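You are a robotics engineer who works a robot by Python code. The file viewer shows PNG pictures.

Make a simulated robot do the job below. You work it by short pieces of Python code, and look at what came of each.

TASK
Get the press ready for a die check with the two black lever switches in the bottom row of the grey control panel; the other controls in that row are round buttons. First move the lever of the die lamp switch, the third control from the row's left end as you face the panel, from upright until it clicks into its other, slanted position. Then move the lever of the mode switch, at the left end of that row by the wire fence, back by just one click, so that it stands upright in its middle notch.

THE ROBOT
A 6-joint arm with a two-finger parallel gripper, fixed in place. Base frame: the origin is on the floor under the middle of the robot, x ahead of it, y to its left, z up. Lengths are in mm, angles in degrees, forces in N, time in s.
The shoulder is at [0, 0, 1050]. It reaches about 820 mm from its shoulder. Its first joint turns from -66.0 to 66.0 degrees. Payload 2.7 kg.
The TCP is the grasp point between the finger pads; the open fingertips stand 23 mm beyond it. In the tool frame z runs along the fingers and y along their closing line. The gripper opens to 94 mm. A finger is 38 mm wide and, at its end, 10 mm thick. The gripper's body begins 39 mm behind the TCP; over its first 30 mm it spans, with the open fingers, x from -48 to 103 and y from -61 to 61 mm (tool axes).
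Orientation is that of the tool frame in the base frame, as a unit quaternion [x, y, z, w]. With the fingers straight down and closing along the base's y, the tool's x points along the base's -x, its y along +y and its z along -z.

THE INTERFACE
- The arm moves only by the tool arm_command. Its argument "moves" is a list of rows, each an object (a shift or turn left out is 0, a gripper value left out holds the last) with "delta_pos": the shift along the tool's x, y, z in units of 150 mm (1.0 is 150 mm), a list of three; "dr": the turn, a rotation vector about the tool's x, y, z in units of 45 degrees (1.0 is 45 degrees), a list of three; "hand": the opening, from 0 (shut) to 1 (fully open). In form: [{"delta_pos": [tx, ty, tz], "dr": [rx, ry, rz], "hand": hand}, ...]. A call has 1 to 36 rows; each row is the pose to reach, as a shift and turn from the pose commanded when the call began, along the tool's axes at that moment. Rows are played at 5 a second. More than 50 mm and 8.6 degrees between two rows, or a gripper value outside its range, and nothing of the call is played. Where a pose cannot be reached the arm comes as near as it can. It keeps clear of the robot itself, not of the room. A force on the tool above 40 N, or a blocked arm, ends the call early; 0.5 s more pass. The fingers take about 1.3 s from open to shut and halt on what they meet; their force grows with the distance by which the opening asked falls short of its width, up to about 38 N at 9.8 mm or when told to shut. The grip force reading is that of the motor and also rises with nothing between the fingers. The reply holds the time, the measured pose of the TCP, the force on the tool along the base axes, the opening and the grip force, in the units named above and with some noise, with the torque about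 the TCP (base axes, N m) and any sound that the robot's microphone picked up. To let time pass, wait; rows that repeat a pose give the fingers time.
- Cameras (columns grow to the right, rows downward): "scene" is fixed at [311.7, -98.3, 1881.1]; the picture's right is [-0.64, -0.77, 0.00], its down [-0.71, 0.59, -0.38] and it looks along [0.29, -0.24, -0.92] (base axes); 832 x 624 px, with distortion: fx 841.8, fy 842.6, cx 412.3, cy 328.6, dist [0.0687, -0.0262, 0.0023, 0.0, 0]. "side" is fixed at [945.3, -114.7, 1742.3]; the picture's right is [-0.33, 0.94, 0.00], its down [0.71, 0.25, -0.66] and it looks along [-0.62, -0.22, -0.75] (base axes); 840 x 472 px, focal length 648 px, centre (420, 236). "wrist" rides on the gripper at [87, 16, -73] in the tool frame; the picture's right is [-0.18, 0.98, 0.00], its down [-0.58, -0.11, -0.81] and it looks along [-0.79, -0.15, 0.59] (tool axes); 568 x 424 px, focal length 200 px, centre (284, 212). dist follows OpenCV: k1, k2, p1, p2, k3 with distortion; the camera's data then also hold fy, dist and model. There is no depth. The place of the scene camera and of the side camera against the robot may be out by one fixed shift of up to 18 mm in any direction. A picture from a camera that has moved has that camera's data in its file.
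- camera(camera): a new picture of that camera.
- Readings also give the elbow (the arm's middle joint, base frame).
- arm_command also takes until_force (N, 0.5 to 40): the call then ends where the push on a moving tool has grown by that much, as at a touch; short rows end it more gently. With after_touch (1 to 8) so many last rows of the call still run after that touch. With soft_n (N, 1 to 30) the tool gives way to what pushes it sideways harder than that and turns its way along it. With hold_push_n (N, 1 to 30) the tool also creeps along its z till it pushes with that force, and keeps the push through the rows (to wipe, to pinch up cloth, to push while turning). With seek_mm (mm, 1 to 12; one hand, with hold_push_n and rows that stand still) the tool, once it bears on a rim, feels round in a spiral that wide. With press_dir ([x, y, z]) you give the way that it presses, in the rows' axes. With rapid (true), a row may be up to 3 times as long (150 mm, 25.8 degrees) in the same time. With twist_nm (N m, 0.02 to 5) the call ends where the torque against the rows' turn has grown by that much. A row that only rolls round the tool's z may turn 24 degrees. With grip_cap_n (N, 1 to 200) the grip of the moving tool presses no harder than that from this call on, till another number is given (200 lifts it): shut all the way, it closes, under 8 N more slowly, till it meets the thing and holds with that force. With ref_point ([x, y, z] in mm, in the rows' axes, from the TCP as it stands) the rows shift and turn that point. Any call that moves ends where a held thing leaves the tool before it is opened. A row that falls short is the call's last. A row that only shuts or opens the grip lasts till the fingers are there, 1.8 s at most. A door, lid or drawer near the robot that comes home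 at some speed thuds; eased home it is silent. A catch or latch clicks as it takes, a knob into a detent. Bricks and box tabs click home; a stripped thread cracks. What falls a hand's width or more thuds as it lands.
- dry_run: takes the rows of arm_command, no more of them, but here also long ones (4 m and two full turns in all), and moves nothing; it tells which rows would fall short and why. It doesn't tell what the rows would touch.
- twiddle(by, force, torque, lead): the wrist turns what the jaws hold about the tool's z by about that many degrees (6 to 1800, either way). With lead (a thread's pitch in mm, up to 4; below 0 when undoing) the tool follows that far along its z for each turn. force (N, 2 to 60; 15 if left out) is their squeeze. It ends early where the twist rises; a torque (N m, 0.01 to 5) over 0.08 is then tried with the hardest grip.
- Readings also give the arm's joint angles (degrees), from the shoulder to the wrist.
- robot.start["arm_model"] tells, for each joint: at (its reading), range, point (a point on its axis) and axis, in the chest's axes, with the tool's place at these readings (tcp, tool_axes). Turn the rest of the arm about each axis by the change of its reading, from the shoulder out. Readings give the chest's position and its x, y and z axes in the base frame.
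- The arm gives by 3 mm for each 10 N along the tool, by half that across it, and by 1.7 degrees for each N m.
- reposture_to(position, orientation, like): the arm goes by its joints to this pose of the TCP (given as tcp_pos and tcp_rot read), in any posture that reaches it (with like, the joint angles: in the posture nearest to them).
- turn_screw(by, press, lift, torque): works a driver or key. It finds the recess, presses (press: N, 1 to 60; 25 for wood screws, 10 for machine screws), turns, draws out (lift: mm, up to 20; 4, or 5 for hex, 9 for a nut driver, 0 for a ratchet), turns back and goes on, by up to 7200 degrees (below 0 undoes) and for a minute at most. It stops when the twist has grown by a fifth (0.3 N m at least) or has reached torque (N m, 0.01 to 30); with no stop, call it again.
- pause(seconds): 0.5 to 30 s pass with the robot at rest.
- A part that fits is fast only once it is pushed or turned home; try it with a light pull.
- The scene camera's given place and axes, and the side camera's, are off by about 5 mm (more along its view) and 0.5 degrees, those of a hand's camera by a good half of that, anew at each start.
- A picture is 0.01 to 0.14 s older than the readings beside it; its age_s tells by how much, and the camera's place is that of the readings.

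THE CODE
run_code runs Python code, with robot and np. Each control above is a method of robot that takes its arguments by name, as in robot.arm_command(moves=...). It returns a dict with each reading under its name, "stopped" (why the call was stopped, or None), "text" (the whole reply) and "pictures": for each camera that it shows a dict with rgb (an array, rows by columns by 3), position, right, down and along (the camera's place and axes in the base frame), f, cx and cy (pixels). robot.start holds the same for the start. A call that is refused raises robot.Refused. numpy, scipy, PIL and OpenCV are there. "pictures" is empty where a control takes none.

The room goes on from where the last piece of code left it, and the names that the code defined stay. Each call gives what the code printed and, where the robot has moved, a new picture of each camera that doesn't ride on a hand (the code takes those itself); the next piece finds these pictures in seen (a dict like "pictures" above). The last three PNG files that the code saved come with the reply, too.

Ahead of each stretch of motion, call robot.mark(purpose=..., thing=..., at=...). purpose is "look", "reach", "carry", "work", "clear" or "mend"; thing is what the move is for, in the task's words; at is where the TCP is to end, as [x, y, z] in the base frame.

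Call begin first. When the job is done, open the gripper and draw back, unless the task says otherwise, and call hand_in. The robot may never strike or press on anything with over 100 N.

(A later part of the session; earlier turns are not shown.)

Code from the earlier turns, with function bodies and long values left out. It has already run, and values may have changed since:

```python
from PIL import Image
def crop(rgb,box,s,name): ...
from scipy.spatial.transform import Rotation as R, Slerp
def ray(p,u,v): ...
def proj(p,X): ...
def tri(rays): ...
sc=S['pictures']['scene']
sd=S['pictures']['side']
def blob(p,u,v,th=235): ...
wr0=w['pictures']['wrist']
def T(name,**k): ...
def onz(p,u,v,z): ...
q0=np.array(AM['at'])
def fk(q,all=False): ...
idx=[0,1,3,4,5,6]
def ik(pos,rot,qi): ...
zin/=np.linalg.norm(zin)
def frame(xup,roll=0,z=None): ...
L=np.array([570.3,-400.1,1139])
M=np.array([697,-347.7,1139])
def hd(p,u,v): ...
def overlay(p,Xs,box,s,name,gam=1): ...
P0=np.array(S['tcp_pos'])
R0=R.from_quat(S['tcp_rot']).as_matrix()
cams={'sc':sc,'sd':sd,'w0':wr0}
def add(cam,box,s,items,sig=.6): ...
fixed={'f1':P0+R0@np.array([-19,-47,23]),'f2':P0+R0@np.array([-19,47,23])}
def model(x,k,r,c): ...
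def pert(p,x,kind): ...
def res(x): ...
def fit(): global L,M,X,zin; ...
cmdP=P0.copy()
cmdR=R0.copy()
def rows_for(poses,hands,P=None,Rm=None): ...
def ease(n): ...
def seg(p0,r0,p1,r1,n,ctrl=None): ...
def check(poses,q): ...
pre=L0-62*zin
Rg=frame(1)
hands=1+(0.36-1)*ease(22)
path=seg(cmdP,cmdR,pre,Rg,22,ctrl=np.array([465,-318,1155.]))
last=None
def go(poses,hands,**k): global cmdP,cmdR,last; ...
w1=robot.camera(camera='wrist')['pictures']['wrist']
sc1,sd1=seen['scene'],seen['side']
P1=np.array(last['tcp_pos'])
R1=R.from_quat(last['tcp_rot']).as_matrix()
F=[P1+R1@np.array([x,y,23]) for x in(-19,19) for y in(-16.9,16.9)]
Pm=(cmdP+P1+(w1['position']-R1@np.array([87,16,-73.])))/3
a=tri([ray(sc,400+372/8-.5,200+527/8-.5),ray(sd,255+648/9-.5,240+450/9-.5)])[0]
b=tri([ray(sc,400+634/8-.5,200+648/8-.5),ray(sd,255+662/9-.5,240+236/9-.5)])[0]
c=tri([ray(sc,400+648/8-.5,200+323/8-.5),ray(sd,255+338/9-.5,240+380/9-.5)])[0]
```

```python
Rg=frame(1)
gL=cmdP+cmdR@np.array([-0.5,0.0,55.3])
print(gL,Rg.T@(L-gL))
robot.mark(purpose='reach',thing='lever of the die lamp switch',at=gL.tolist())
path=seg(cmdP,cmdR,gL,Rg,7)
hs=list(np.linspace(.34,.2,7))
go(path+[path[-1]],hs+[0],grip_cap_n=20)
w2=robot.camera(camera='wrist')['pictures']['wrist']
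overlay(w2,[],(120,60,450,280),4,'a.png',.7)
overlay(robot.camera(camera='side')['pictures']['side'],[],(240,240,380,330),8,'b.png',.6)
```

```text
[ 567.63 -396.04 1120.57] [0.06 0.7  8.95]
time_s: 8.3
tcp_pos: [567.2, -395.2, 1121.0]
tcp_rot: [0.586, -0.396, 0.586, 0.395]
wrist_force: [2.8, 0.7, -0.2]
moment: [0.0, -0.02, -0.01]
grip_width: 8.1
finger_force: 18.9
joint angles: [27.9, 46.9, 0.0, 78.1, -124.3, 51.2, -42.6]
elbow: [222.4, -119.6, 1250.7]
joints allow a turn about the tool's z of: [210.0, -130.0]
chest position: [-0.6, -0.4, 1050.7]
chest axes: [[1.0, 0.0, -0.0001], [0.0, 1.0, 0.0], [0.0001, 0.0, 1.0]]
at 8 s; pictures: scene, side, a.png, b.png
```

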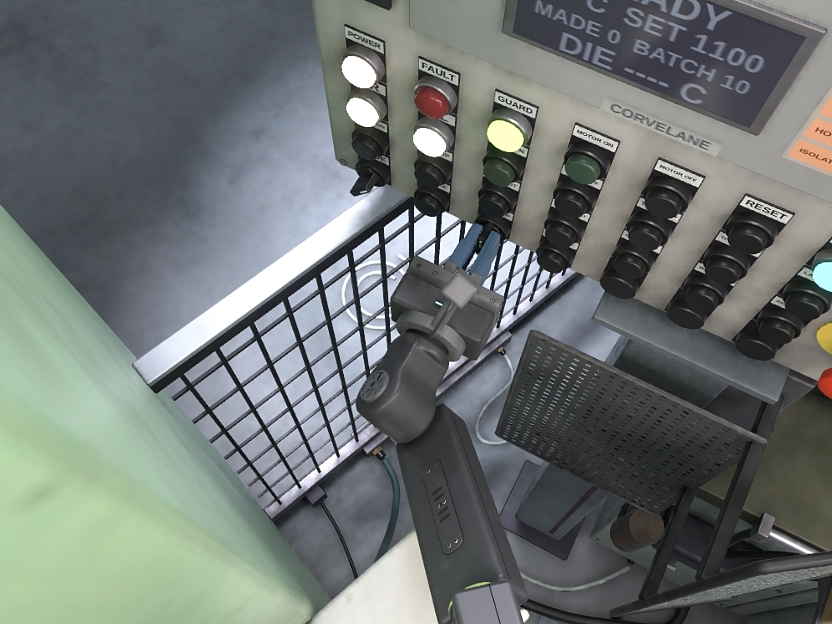

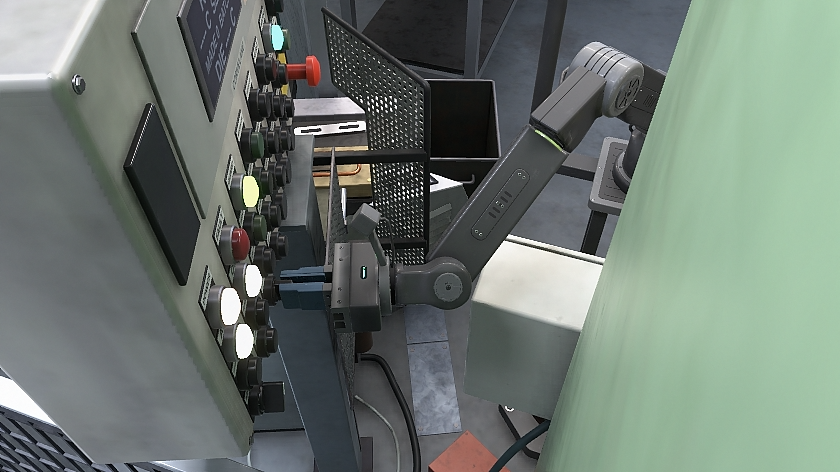

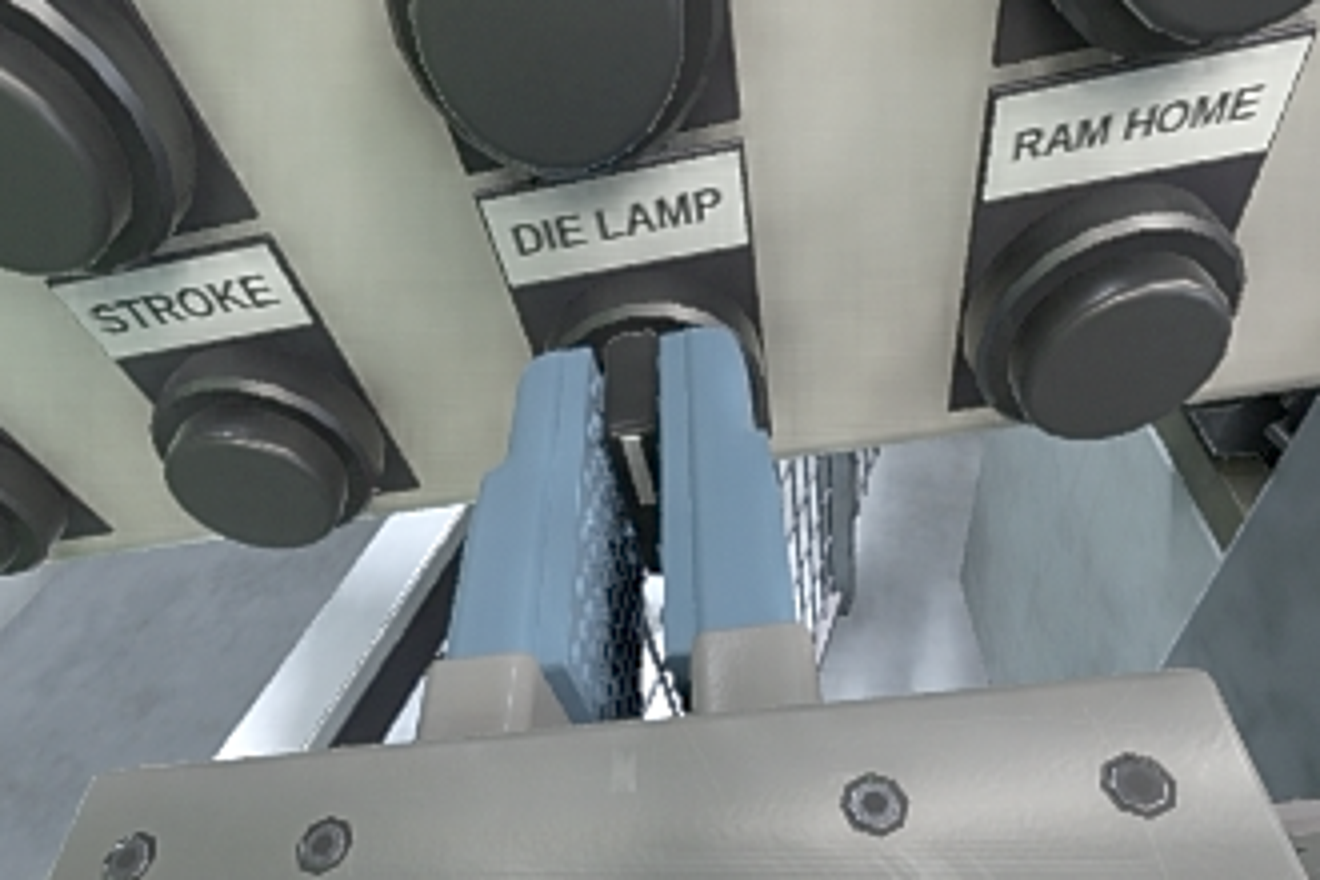

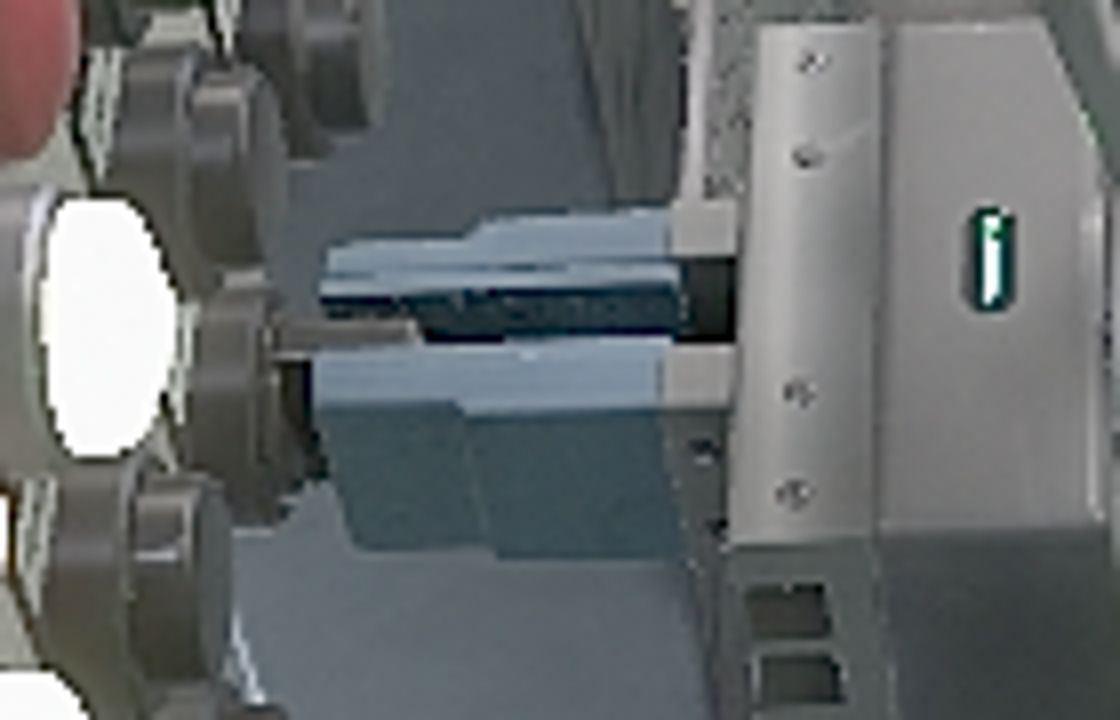

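```python
robot.mark(purpose='work',thing='lever of the die lamp switch',at=gL.tolist())
angs=np.r_[1.5,3.5,np.linspace(6,40,11)]
go([(gL,frame(1,a)) for a in angs],[None]*len(angs),twist_nm=0.4)
def state():
    r=R.from_quat(last['tcp_rot']).as_matrix()
    print('rot',np.degrees(R.from_matrix(frame(1).T@r).as_rotvec()),'F',frame(1).T@np.array(last['wrist_force']),'M',frame(1).T@np.array(last['moment']))
state()
w3=robot.camera(camera='wrist')['pictures']['wrist']
overlay(w3,[],(120,60,450,280),4,'a.png',.7)
```

```text
time_s: 11.4
tcp_pos: [566.8, -395.4, 1120.9]
tcp_rot: [0.416, -0.573, 0.685, 0.172]
wrist_force: [2.6, 1.2, 0.7]
moment: [-0.06, 0.01, -0.02]
grip_width: 8.1
finger_force: 18.5
joint angles: [28.0, 46.9, 0.0, 78.2, -124.4, 51.2, -2.6]
elbow: [222.4, -119.6, 1250.7]
joints allow a turn about the tool's z of: [170.0, -170.0]
chest position: [-0.5, -0.4, 1050.7]
chest axes: [[1.0, 0.0, -0.0001], [0.0, 1.0, 0.0], [0.0001, 0.0, 1.0]]
rot [-0.03 -0.15 39.92] F [ 0.7  -2.86 -0.15] M [-0.02  0.05 -0.03]
at 11 s; pictures: scene, side, a.png
```

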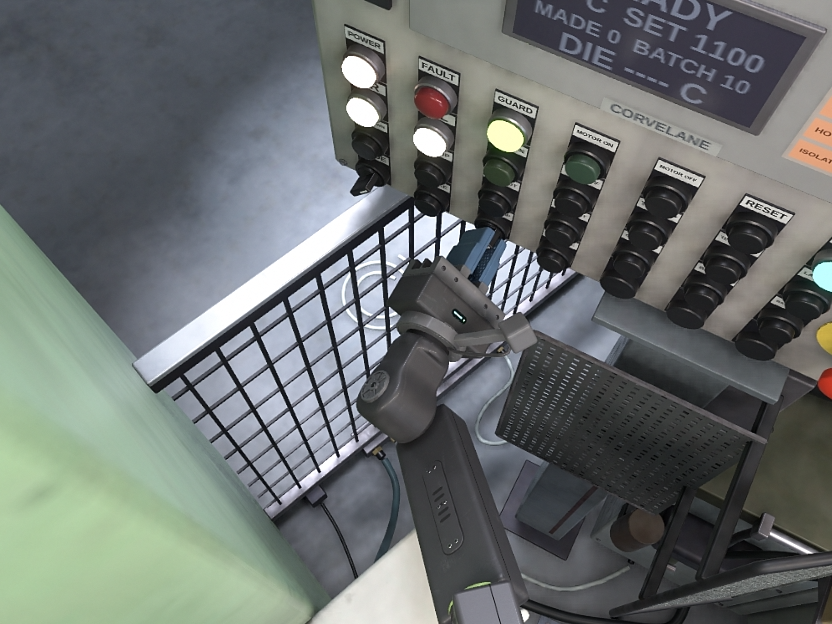

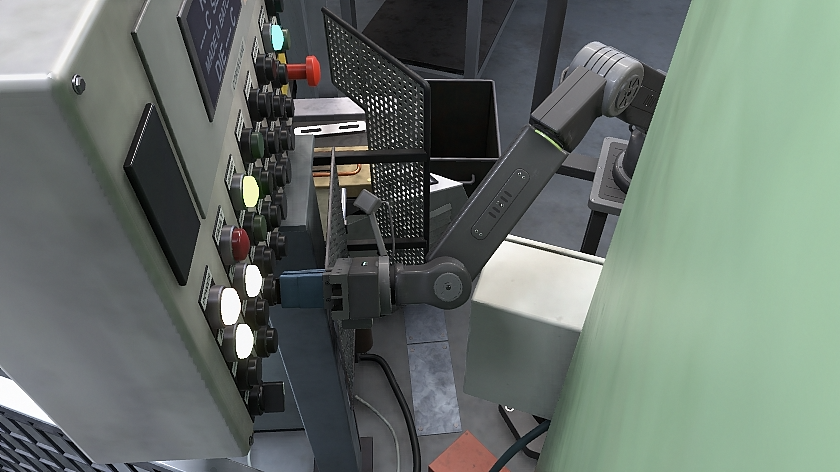

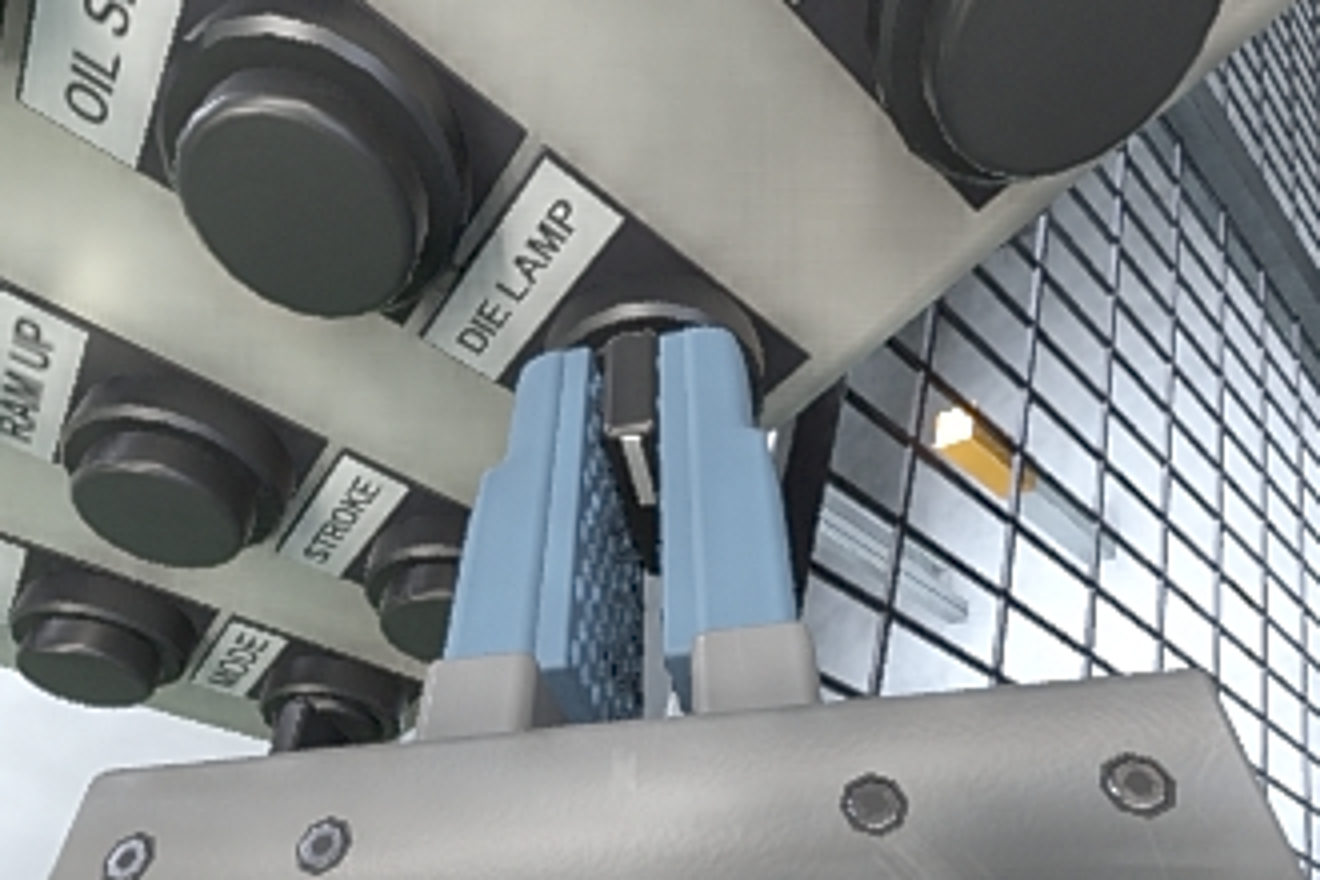

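```python
print(last.keys())
angs=[42,44,45.5]
go([(gL,frame(1,a)) for a in angs],[None]*len(angs),twist_nm=0.25)
state()
```

```text
dict_keys(['stopped', 'text', 'time_s', 'tcp_pos', 'tcp_rot', 'wrist_force', 'moment', 'grip_width', 'finger_force', 'joint angles', 'elbow', "joints allow a turn about the tool's z of", 'chest position', 'chest axes', 'pictures'])
time_s: 12.7
tcp_pos: [566.7, -395.4, 1120.8]
tcp_rot: [0.388, -0.591, 0.694, 0.138]
wrist_force: [-0.4, 0.4, -0.8]
moment: [-0.1, -0.05, -0.03]
grip_width: 8.1
finger_force: 18.7
joint angles: [28.0, 46.9, 0.0, 78.2, -124.3, 51.2, 3.0]
elbow: [222.4, -119.6, 1250.7]
joints allow a turn about the tool's z of: [170.0, -170.0]
chest position: [-0.5, -0.4, 1050.7]
chest axes: [[1.0, 0.0, -0.0001], [0.0, 1.0, 0.0], [0.0001, 0.0, 1.0]]
rot [ 0.19 -0.03 45.47] F [-0.8   0.22 -0.52] M [-0.03  0.11  0.01]
at 13 s; pictures: scene, side
```

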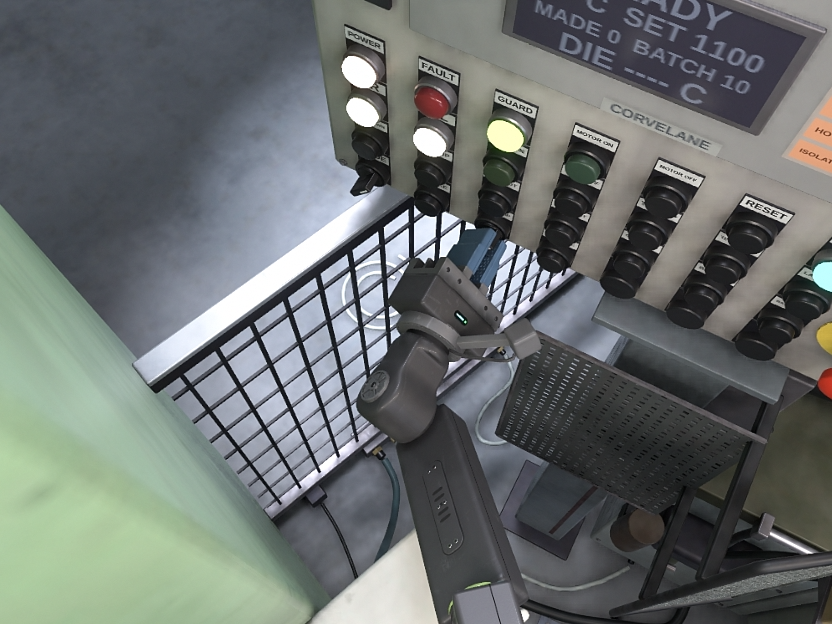

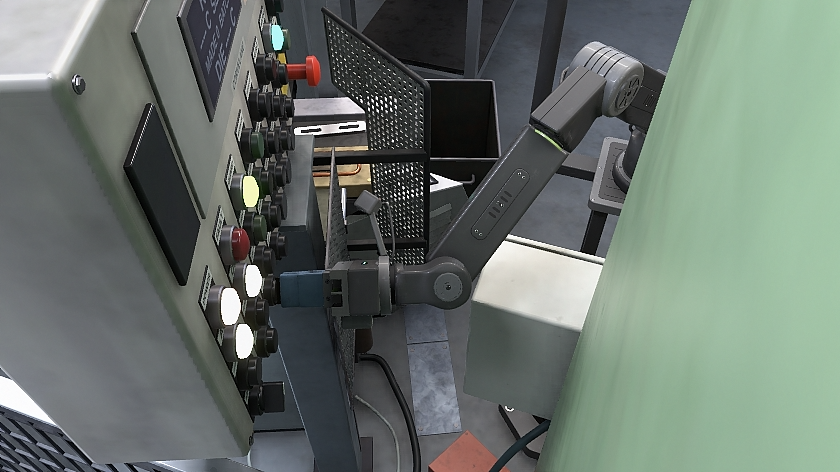

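```python
def sbs(ps,box,s,name,gam=.8):
    ims=[(255*(np.asarray(p['rgb'])[box[1]:box[3],box[0]:box[2]]/255.)**gam).astype(np.uint8) for p in ps]
    im=Image.fromarray(np.hstack(ims));im.resize((im.width*s,im.height*s),Image.BICUBIC).save(name)
sbs([sd1,seen['side']],(230,0,520,260),3,'a.png')
sbs([sc1,seen['scene']],(490,0,832,624),2,'b.png')
r=robot.camera(camera='wrist');print({k:v for k,v in r.items() if k!='pictures'})
overlay(r['pictures']['wrist'],[],(0,0,568,424),2,'c.png',.7)
```

```text
{'stopped': None, 'text': 'taken', 'taken': ''}
at 13 s; pictures: a.png, b.png, c.png
```

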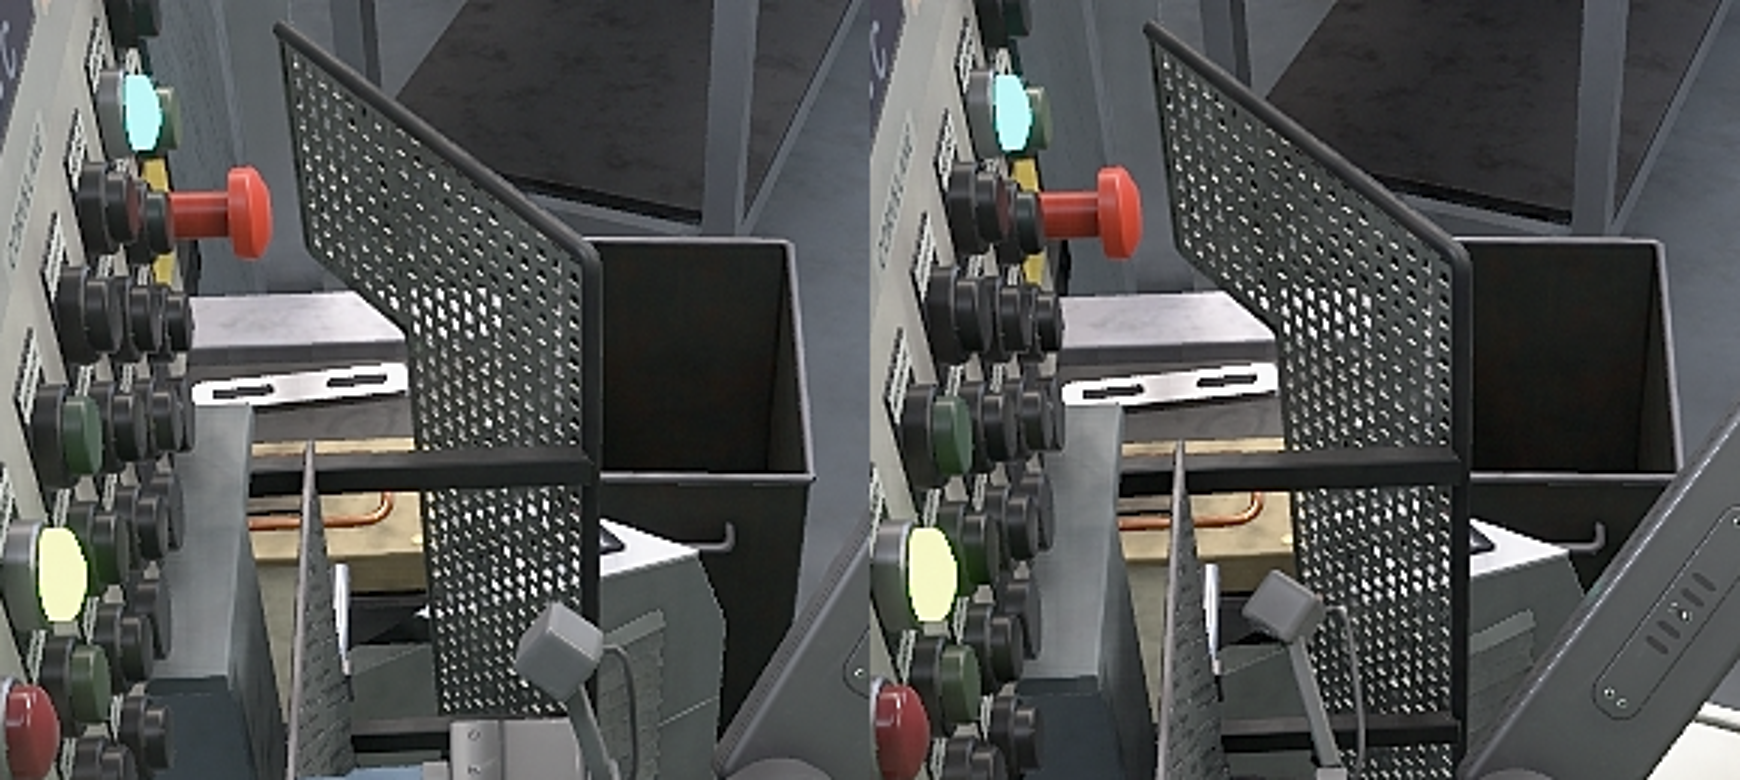

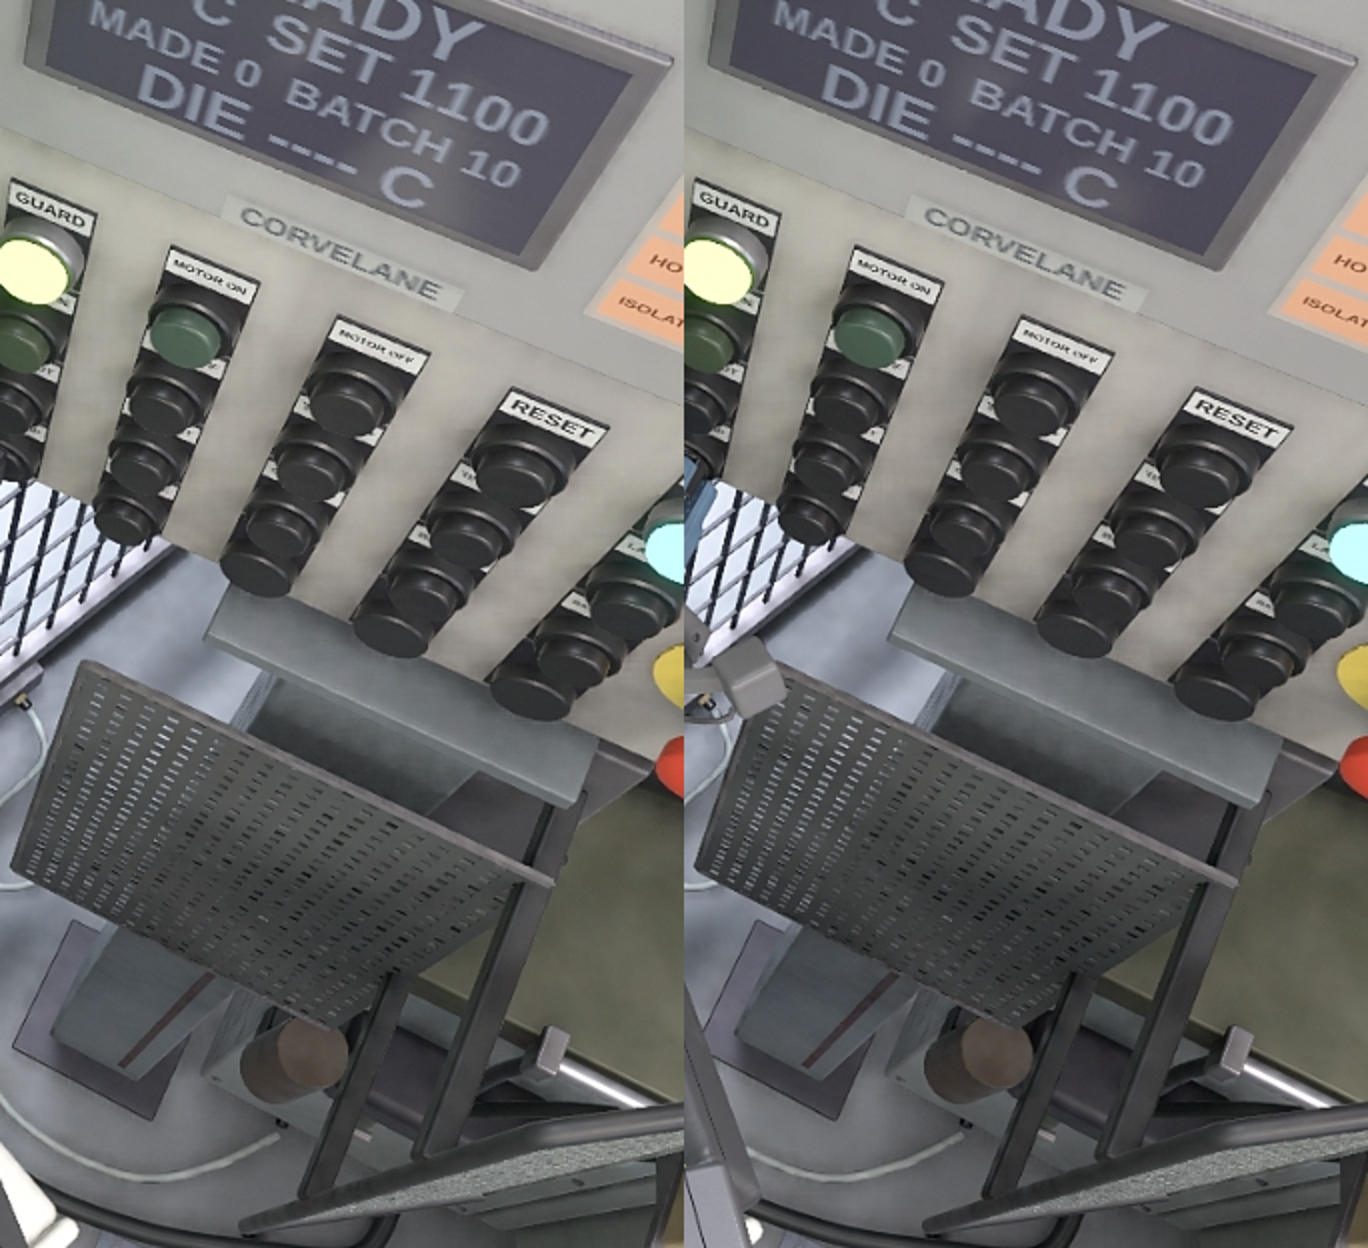

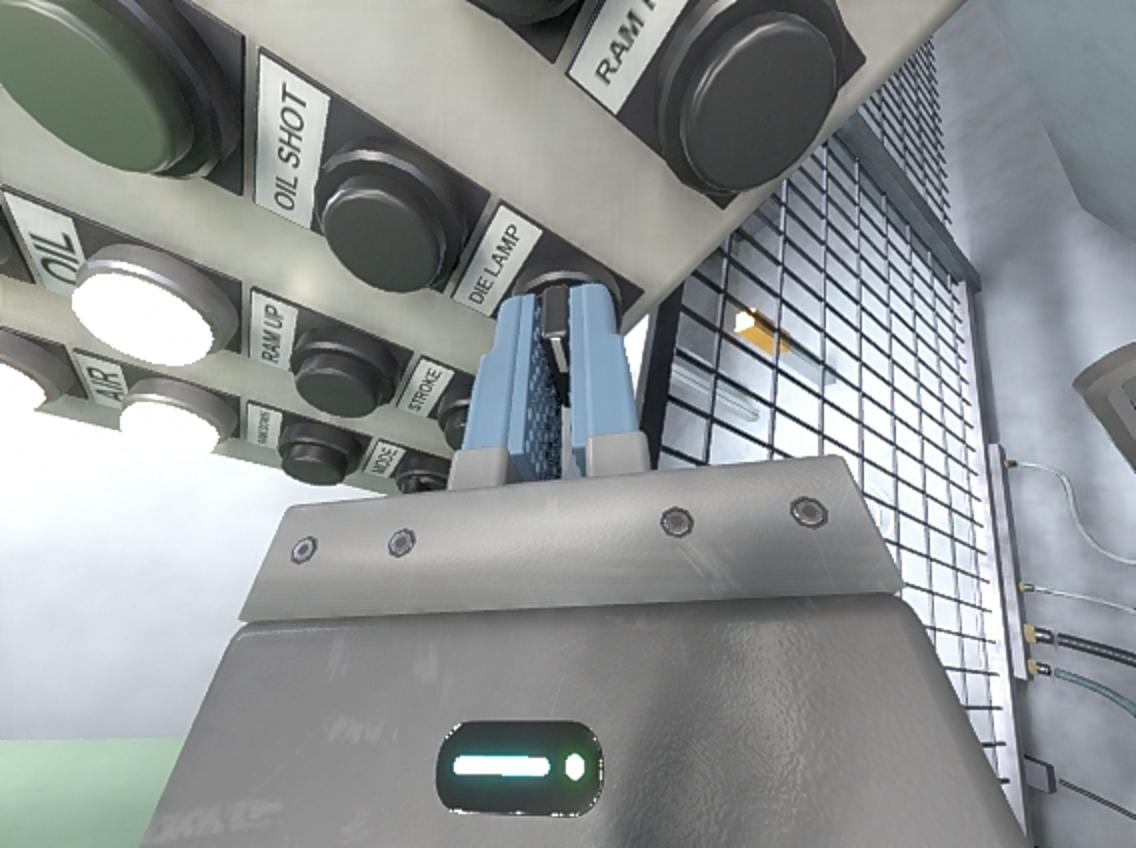

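```python
angs=np.linspace(47,60,8)
go([(gL,frame(1,a)) for a in angs],[None]*len(angs),twist_nm=0.2)
state()
w3=robot.camera(camera='wrist')['pictures']['wrist']
overlay(w3,[],(120,60,450,280),4,'a.png',.7)
```

```text
time_s: 14.6
tcp_pos: [566.5, -396.0, 1120.2]
tcp_rot: [0.312, -0.635, 0.705, 0.051]
wrist_force: [-0.6, 0.3, -3.7]
moment: [-0.08, 0.0, -0.02]
grip_width: 8.1
finger_force: 18.6
joint angles: [28.0, 46.8, 0.0, 78.2, -124.2, 51.1, 17.1]
elbow: [223.7, -120.0, 1246.9]
joints allow a turn about the tool's z of: [150.0, -190.0]
chest position: [-0.5, -0.5, 1050.7]
chest axes: [[1.0, 0.0, -0.0001], [0.0, 1.0, 0.0001], [0.0001, -0.0001, 1.0]]
heard: click
rot [ 0.13 -0.14 59.7 ] F [-3.7   0.45 -0.5 ] M [-0.02  0.07 -0.03]
at 15 s; pictures: scene, side, a.png
```

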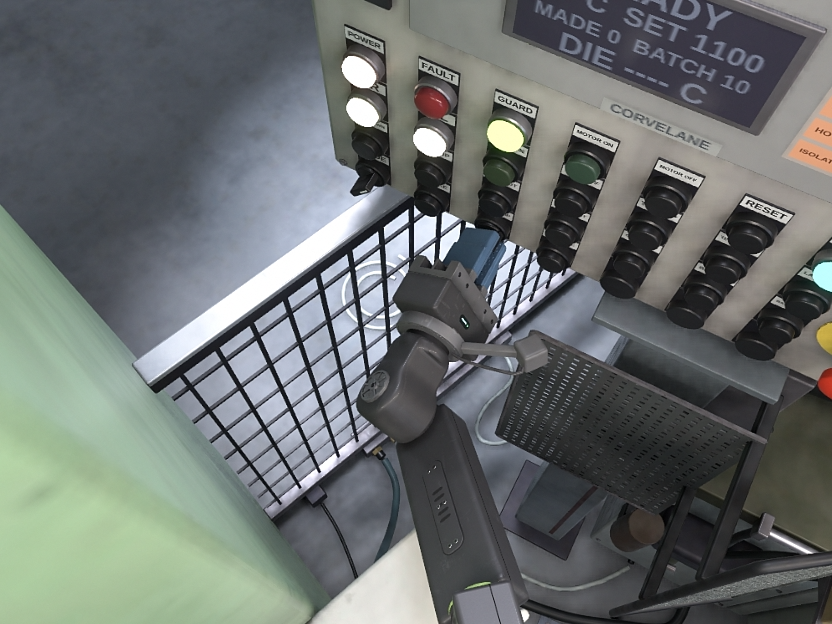

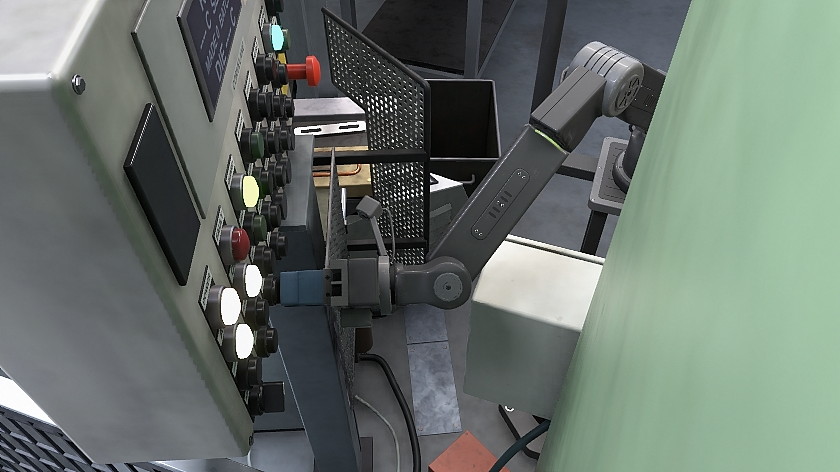

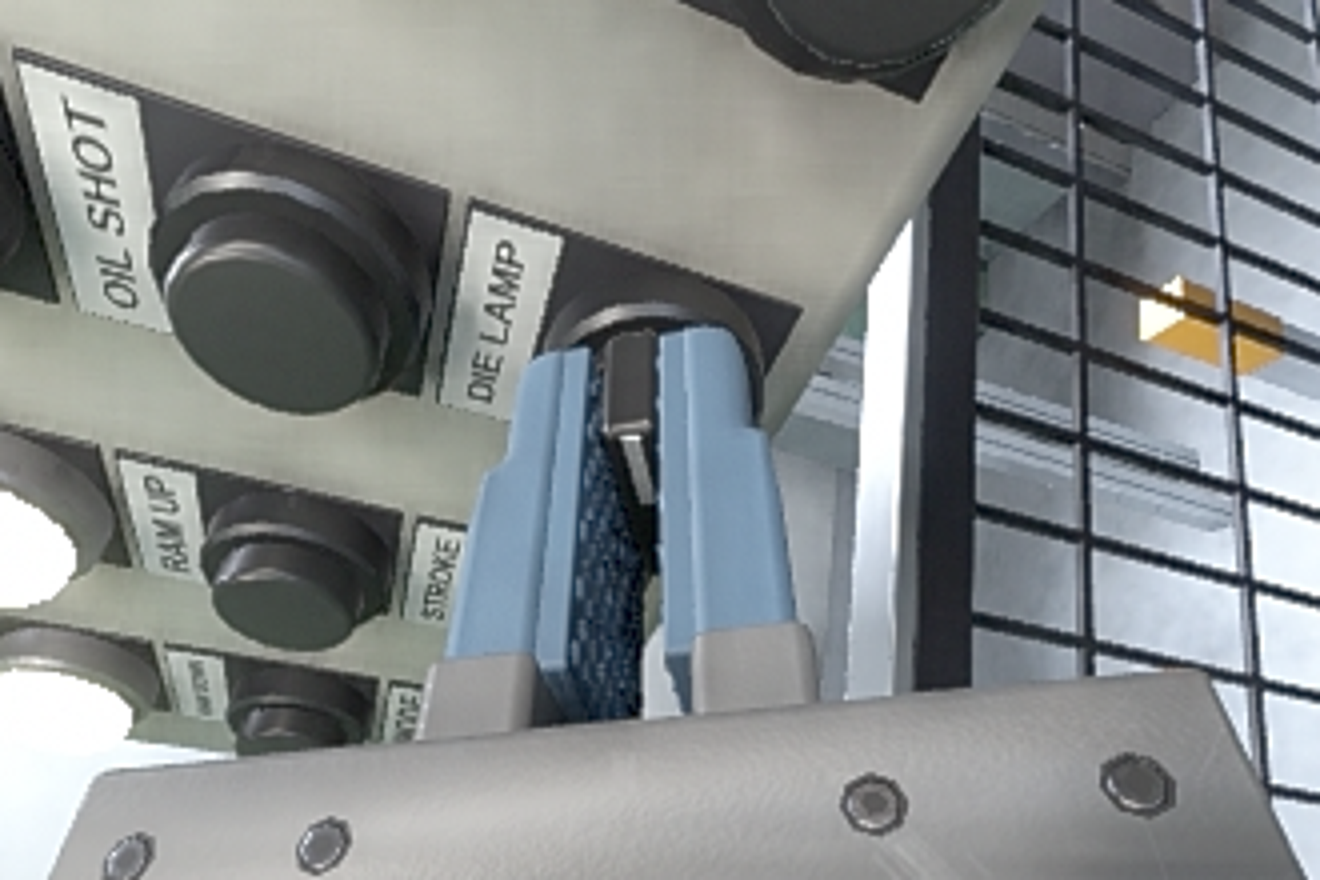

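```python
qn=np.array(last['joint angles'])
def lean(l): return R.from_euler('z',l,degrees=True).apply(zin)
for l in (0,4,6,7,8,9,10,12):
    z=lean(l);g=M-10*z
    q,e=ik(g,frame(1,40,z),[15,70,0,30,-100,50,-30])
    q2,e2=ik(g-32*z,frame(1,40,z),[15,70,0,30,-100,50,-30])
    t=robot.dry_run(moves=rows_for([(gL-35*zin,cmdR),(g-32*z,frame(1,40,z)),(g,frame(1,40,z)),(g,frame(1,0,z))],[.25]*4))['text']
    print(l,q[idx],round(e,1),q2[idx],t)
```

```text
0 [ 16.99  78.9   18.35 -96.31  50.19 -40.4 ] 8.7 [  14.92   69.23   36.94 -101.76   54.9   -30.1 ] would fall short: row 3, 4 (row 3: the arm is stretched; short by 14.0 mm and 0.0 degrees; no clear posture reaches the last pose from here)
4 [ 17.55  78.81  18.32 -96.74  46.9  -40.2 ] 0.8 [  16.23   64.11   46.63 -107.73   51.18  -22.98] every row is in reach
6 [  18.39   72.69   30.17 -103.08   45.23  -31.74] 0.0 [  16.91   62.21   50.13 -110.66   49.35  -19.94] every row is in reach
7 [  18.75   71.04   33.3  -105.18   44.31  -29.23] 0.0 [  17.27   61.36   51.68 -112.15   48.44  -18.47] every row is in reach
8 [  19.1    69.72   35.8  -107.09   43.38  -27.07] 0.0 [  17.63   60.57   53.11 -113.66   47.54  -17.02] every row is in reach
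9 [  19.45   68.59   37.92 -108.9    42.45  -25.11] 0.0 [  18.     59.82   54.44 -115.19   46.64  -15.58] every row is in reach
10 [  19.8    67.59   39.76 -110.67   41.53  -23.26] 0.0 [  18.38   59.12   55.68 -116.75   45.75  -14.15] every row is in reach
12 [  20.51   65.89   42.86 -114.16   39.68  -19.77] 0.0 [  19.16   57.84   57.9  -119.97   43.98  -11.29] every row is in reach
at 15 s; pictures: scene, side
```

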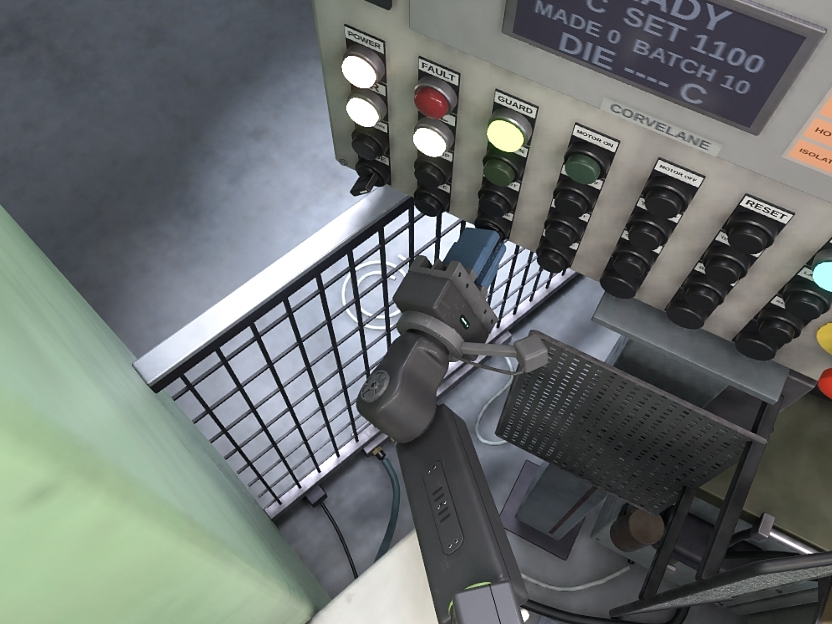

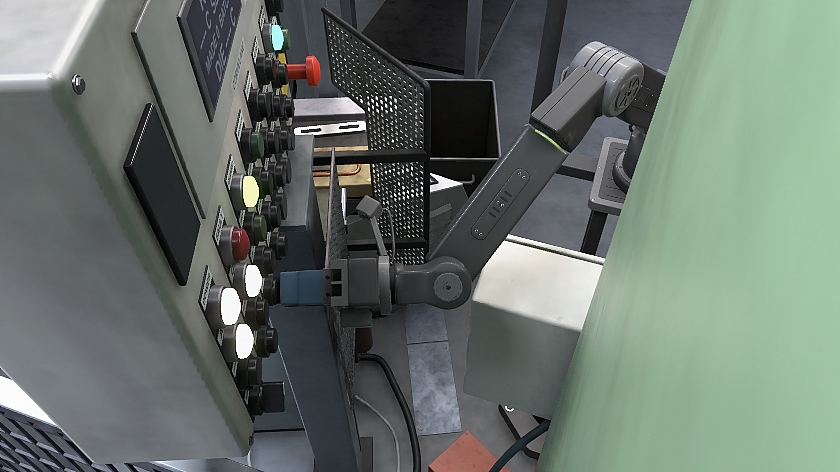

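```python
zM=lean(6)
Cm=M+6.5*zin          # middle of the gripped part, on the switch axis
gM=Cm-16*zM
preM=gM-30*zM
back=gL-28*zin
robot.mark(purpose='clear',thing='lever of the die lamp switch',at=back.tolist())
path=[(cmdP,cmdR)]+seg(cmdP,cmdR,back,cmdR,4)
go(path,[.22,.26,.26,.26,.26])
if not last['stopped']:
    robot.mark(purpose='reach',thing='lever of the mode switch',at=preM.tolist())
    path=seg(cmdP,cmdR,preM,frame(1,40,zM),10,ctrl=(back+preM)/2-10*zin)
    go(path,[.26]*10)
w4=robot.camera(camera='wrist')['pictures']['wrist']
overlay(pert(w4,X,'w'),[M,model(X,'mtop',4,1),model(X,'mbot',4,1)],(120,20,450,240),5,'a.png',.7)
sc4=robot.camera(camera='scene')['pictures']['scene'];sd4=robot.camera(camera='side')['pictures']['side']
F=[cmdP+cmdR@np.array([x,y,23]) for x in(-18,18) for y in(-12.5,12.5)]
overlay(pert(sc4,X,'sc'),F,(310,140,530,280),6,'b.png',.7)
overlay(pert(sd4,X,'sd'),F,(230,260,370,440),6,'c.png',.6)
print(cmdP)
```

```text
time_s: 17.1
tcp_pos: [555.4, -368.2, 1120.5]
tcp_rot: [0.31, -0.635, 0.706, 0.05]
wrist_force: [0.5, -0.5, 0.0]
moment: [0.01, 0.01, 0.04]
grip_width: 24.4
finger_force: 0.0
joint angles: [26.1, 43.3, 0.0, 84.8, -124.5, 54.3, 19.5]
elbow: [218.1, -104.6, 1263.1]
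joints allow a turn about the tool's z of: [150.0, -190.0]
chest position: [-0.6, -0.4, 1050.7]
chest axes: [[1.0, 0.0, 0.0], [0.0, 1.0, 0.0], [0.0, 0.0, 1.0]]
time_s: 19.6
tcp_pos: [678.1, -319.2, 1120.4]
tcp_rot: [0.444, -0.551, 0.694, 0.135]
wrist_force: [-0.1, -0.2, 0.1]
moment: [-0.06, -0.01, -0.01]
grip_width: 24.4
finger_force: 0.1
joint angles: [17.2, 62.2, 0.0, 50.1, -110.9, 49.1, -19.5]
elbow: [281.2, -87.1, 1174.1]
joints allow a turn about the tool's z of: [190.0, -150.0]
chest position: [-0.6, -0.4, 1050.7]
chest axes: [[1.0, 0.0, 0.0], [0.0, 1.0, 0.0], [0.0, 0.0, 1.0]]
[ 679.31 -318.59 1120.63]
at 20 s; pictures: scene, side, a.png, b.png, c.png
```

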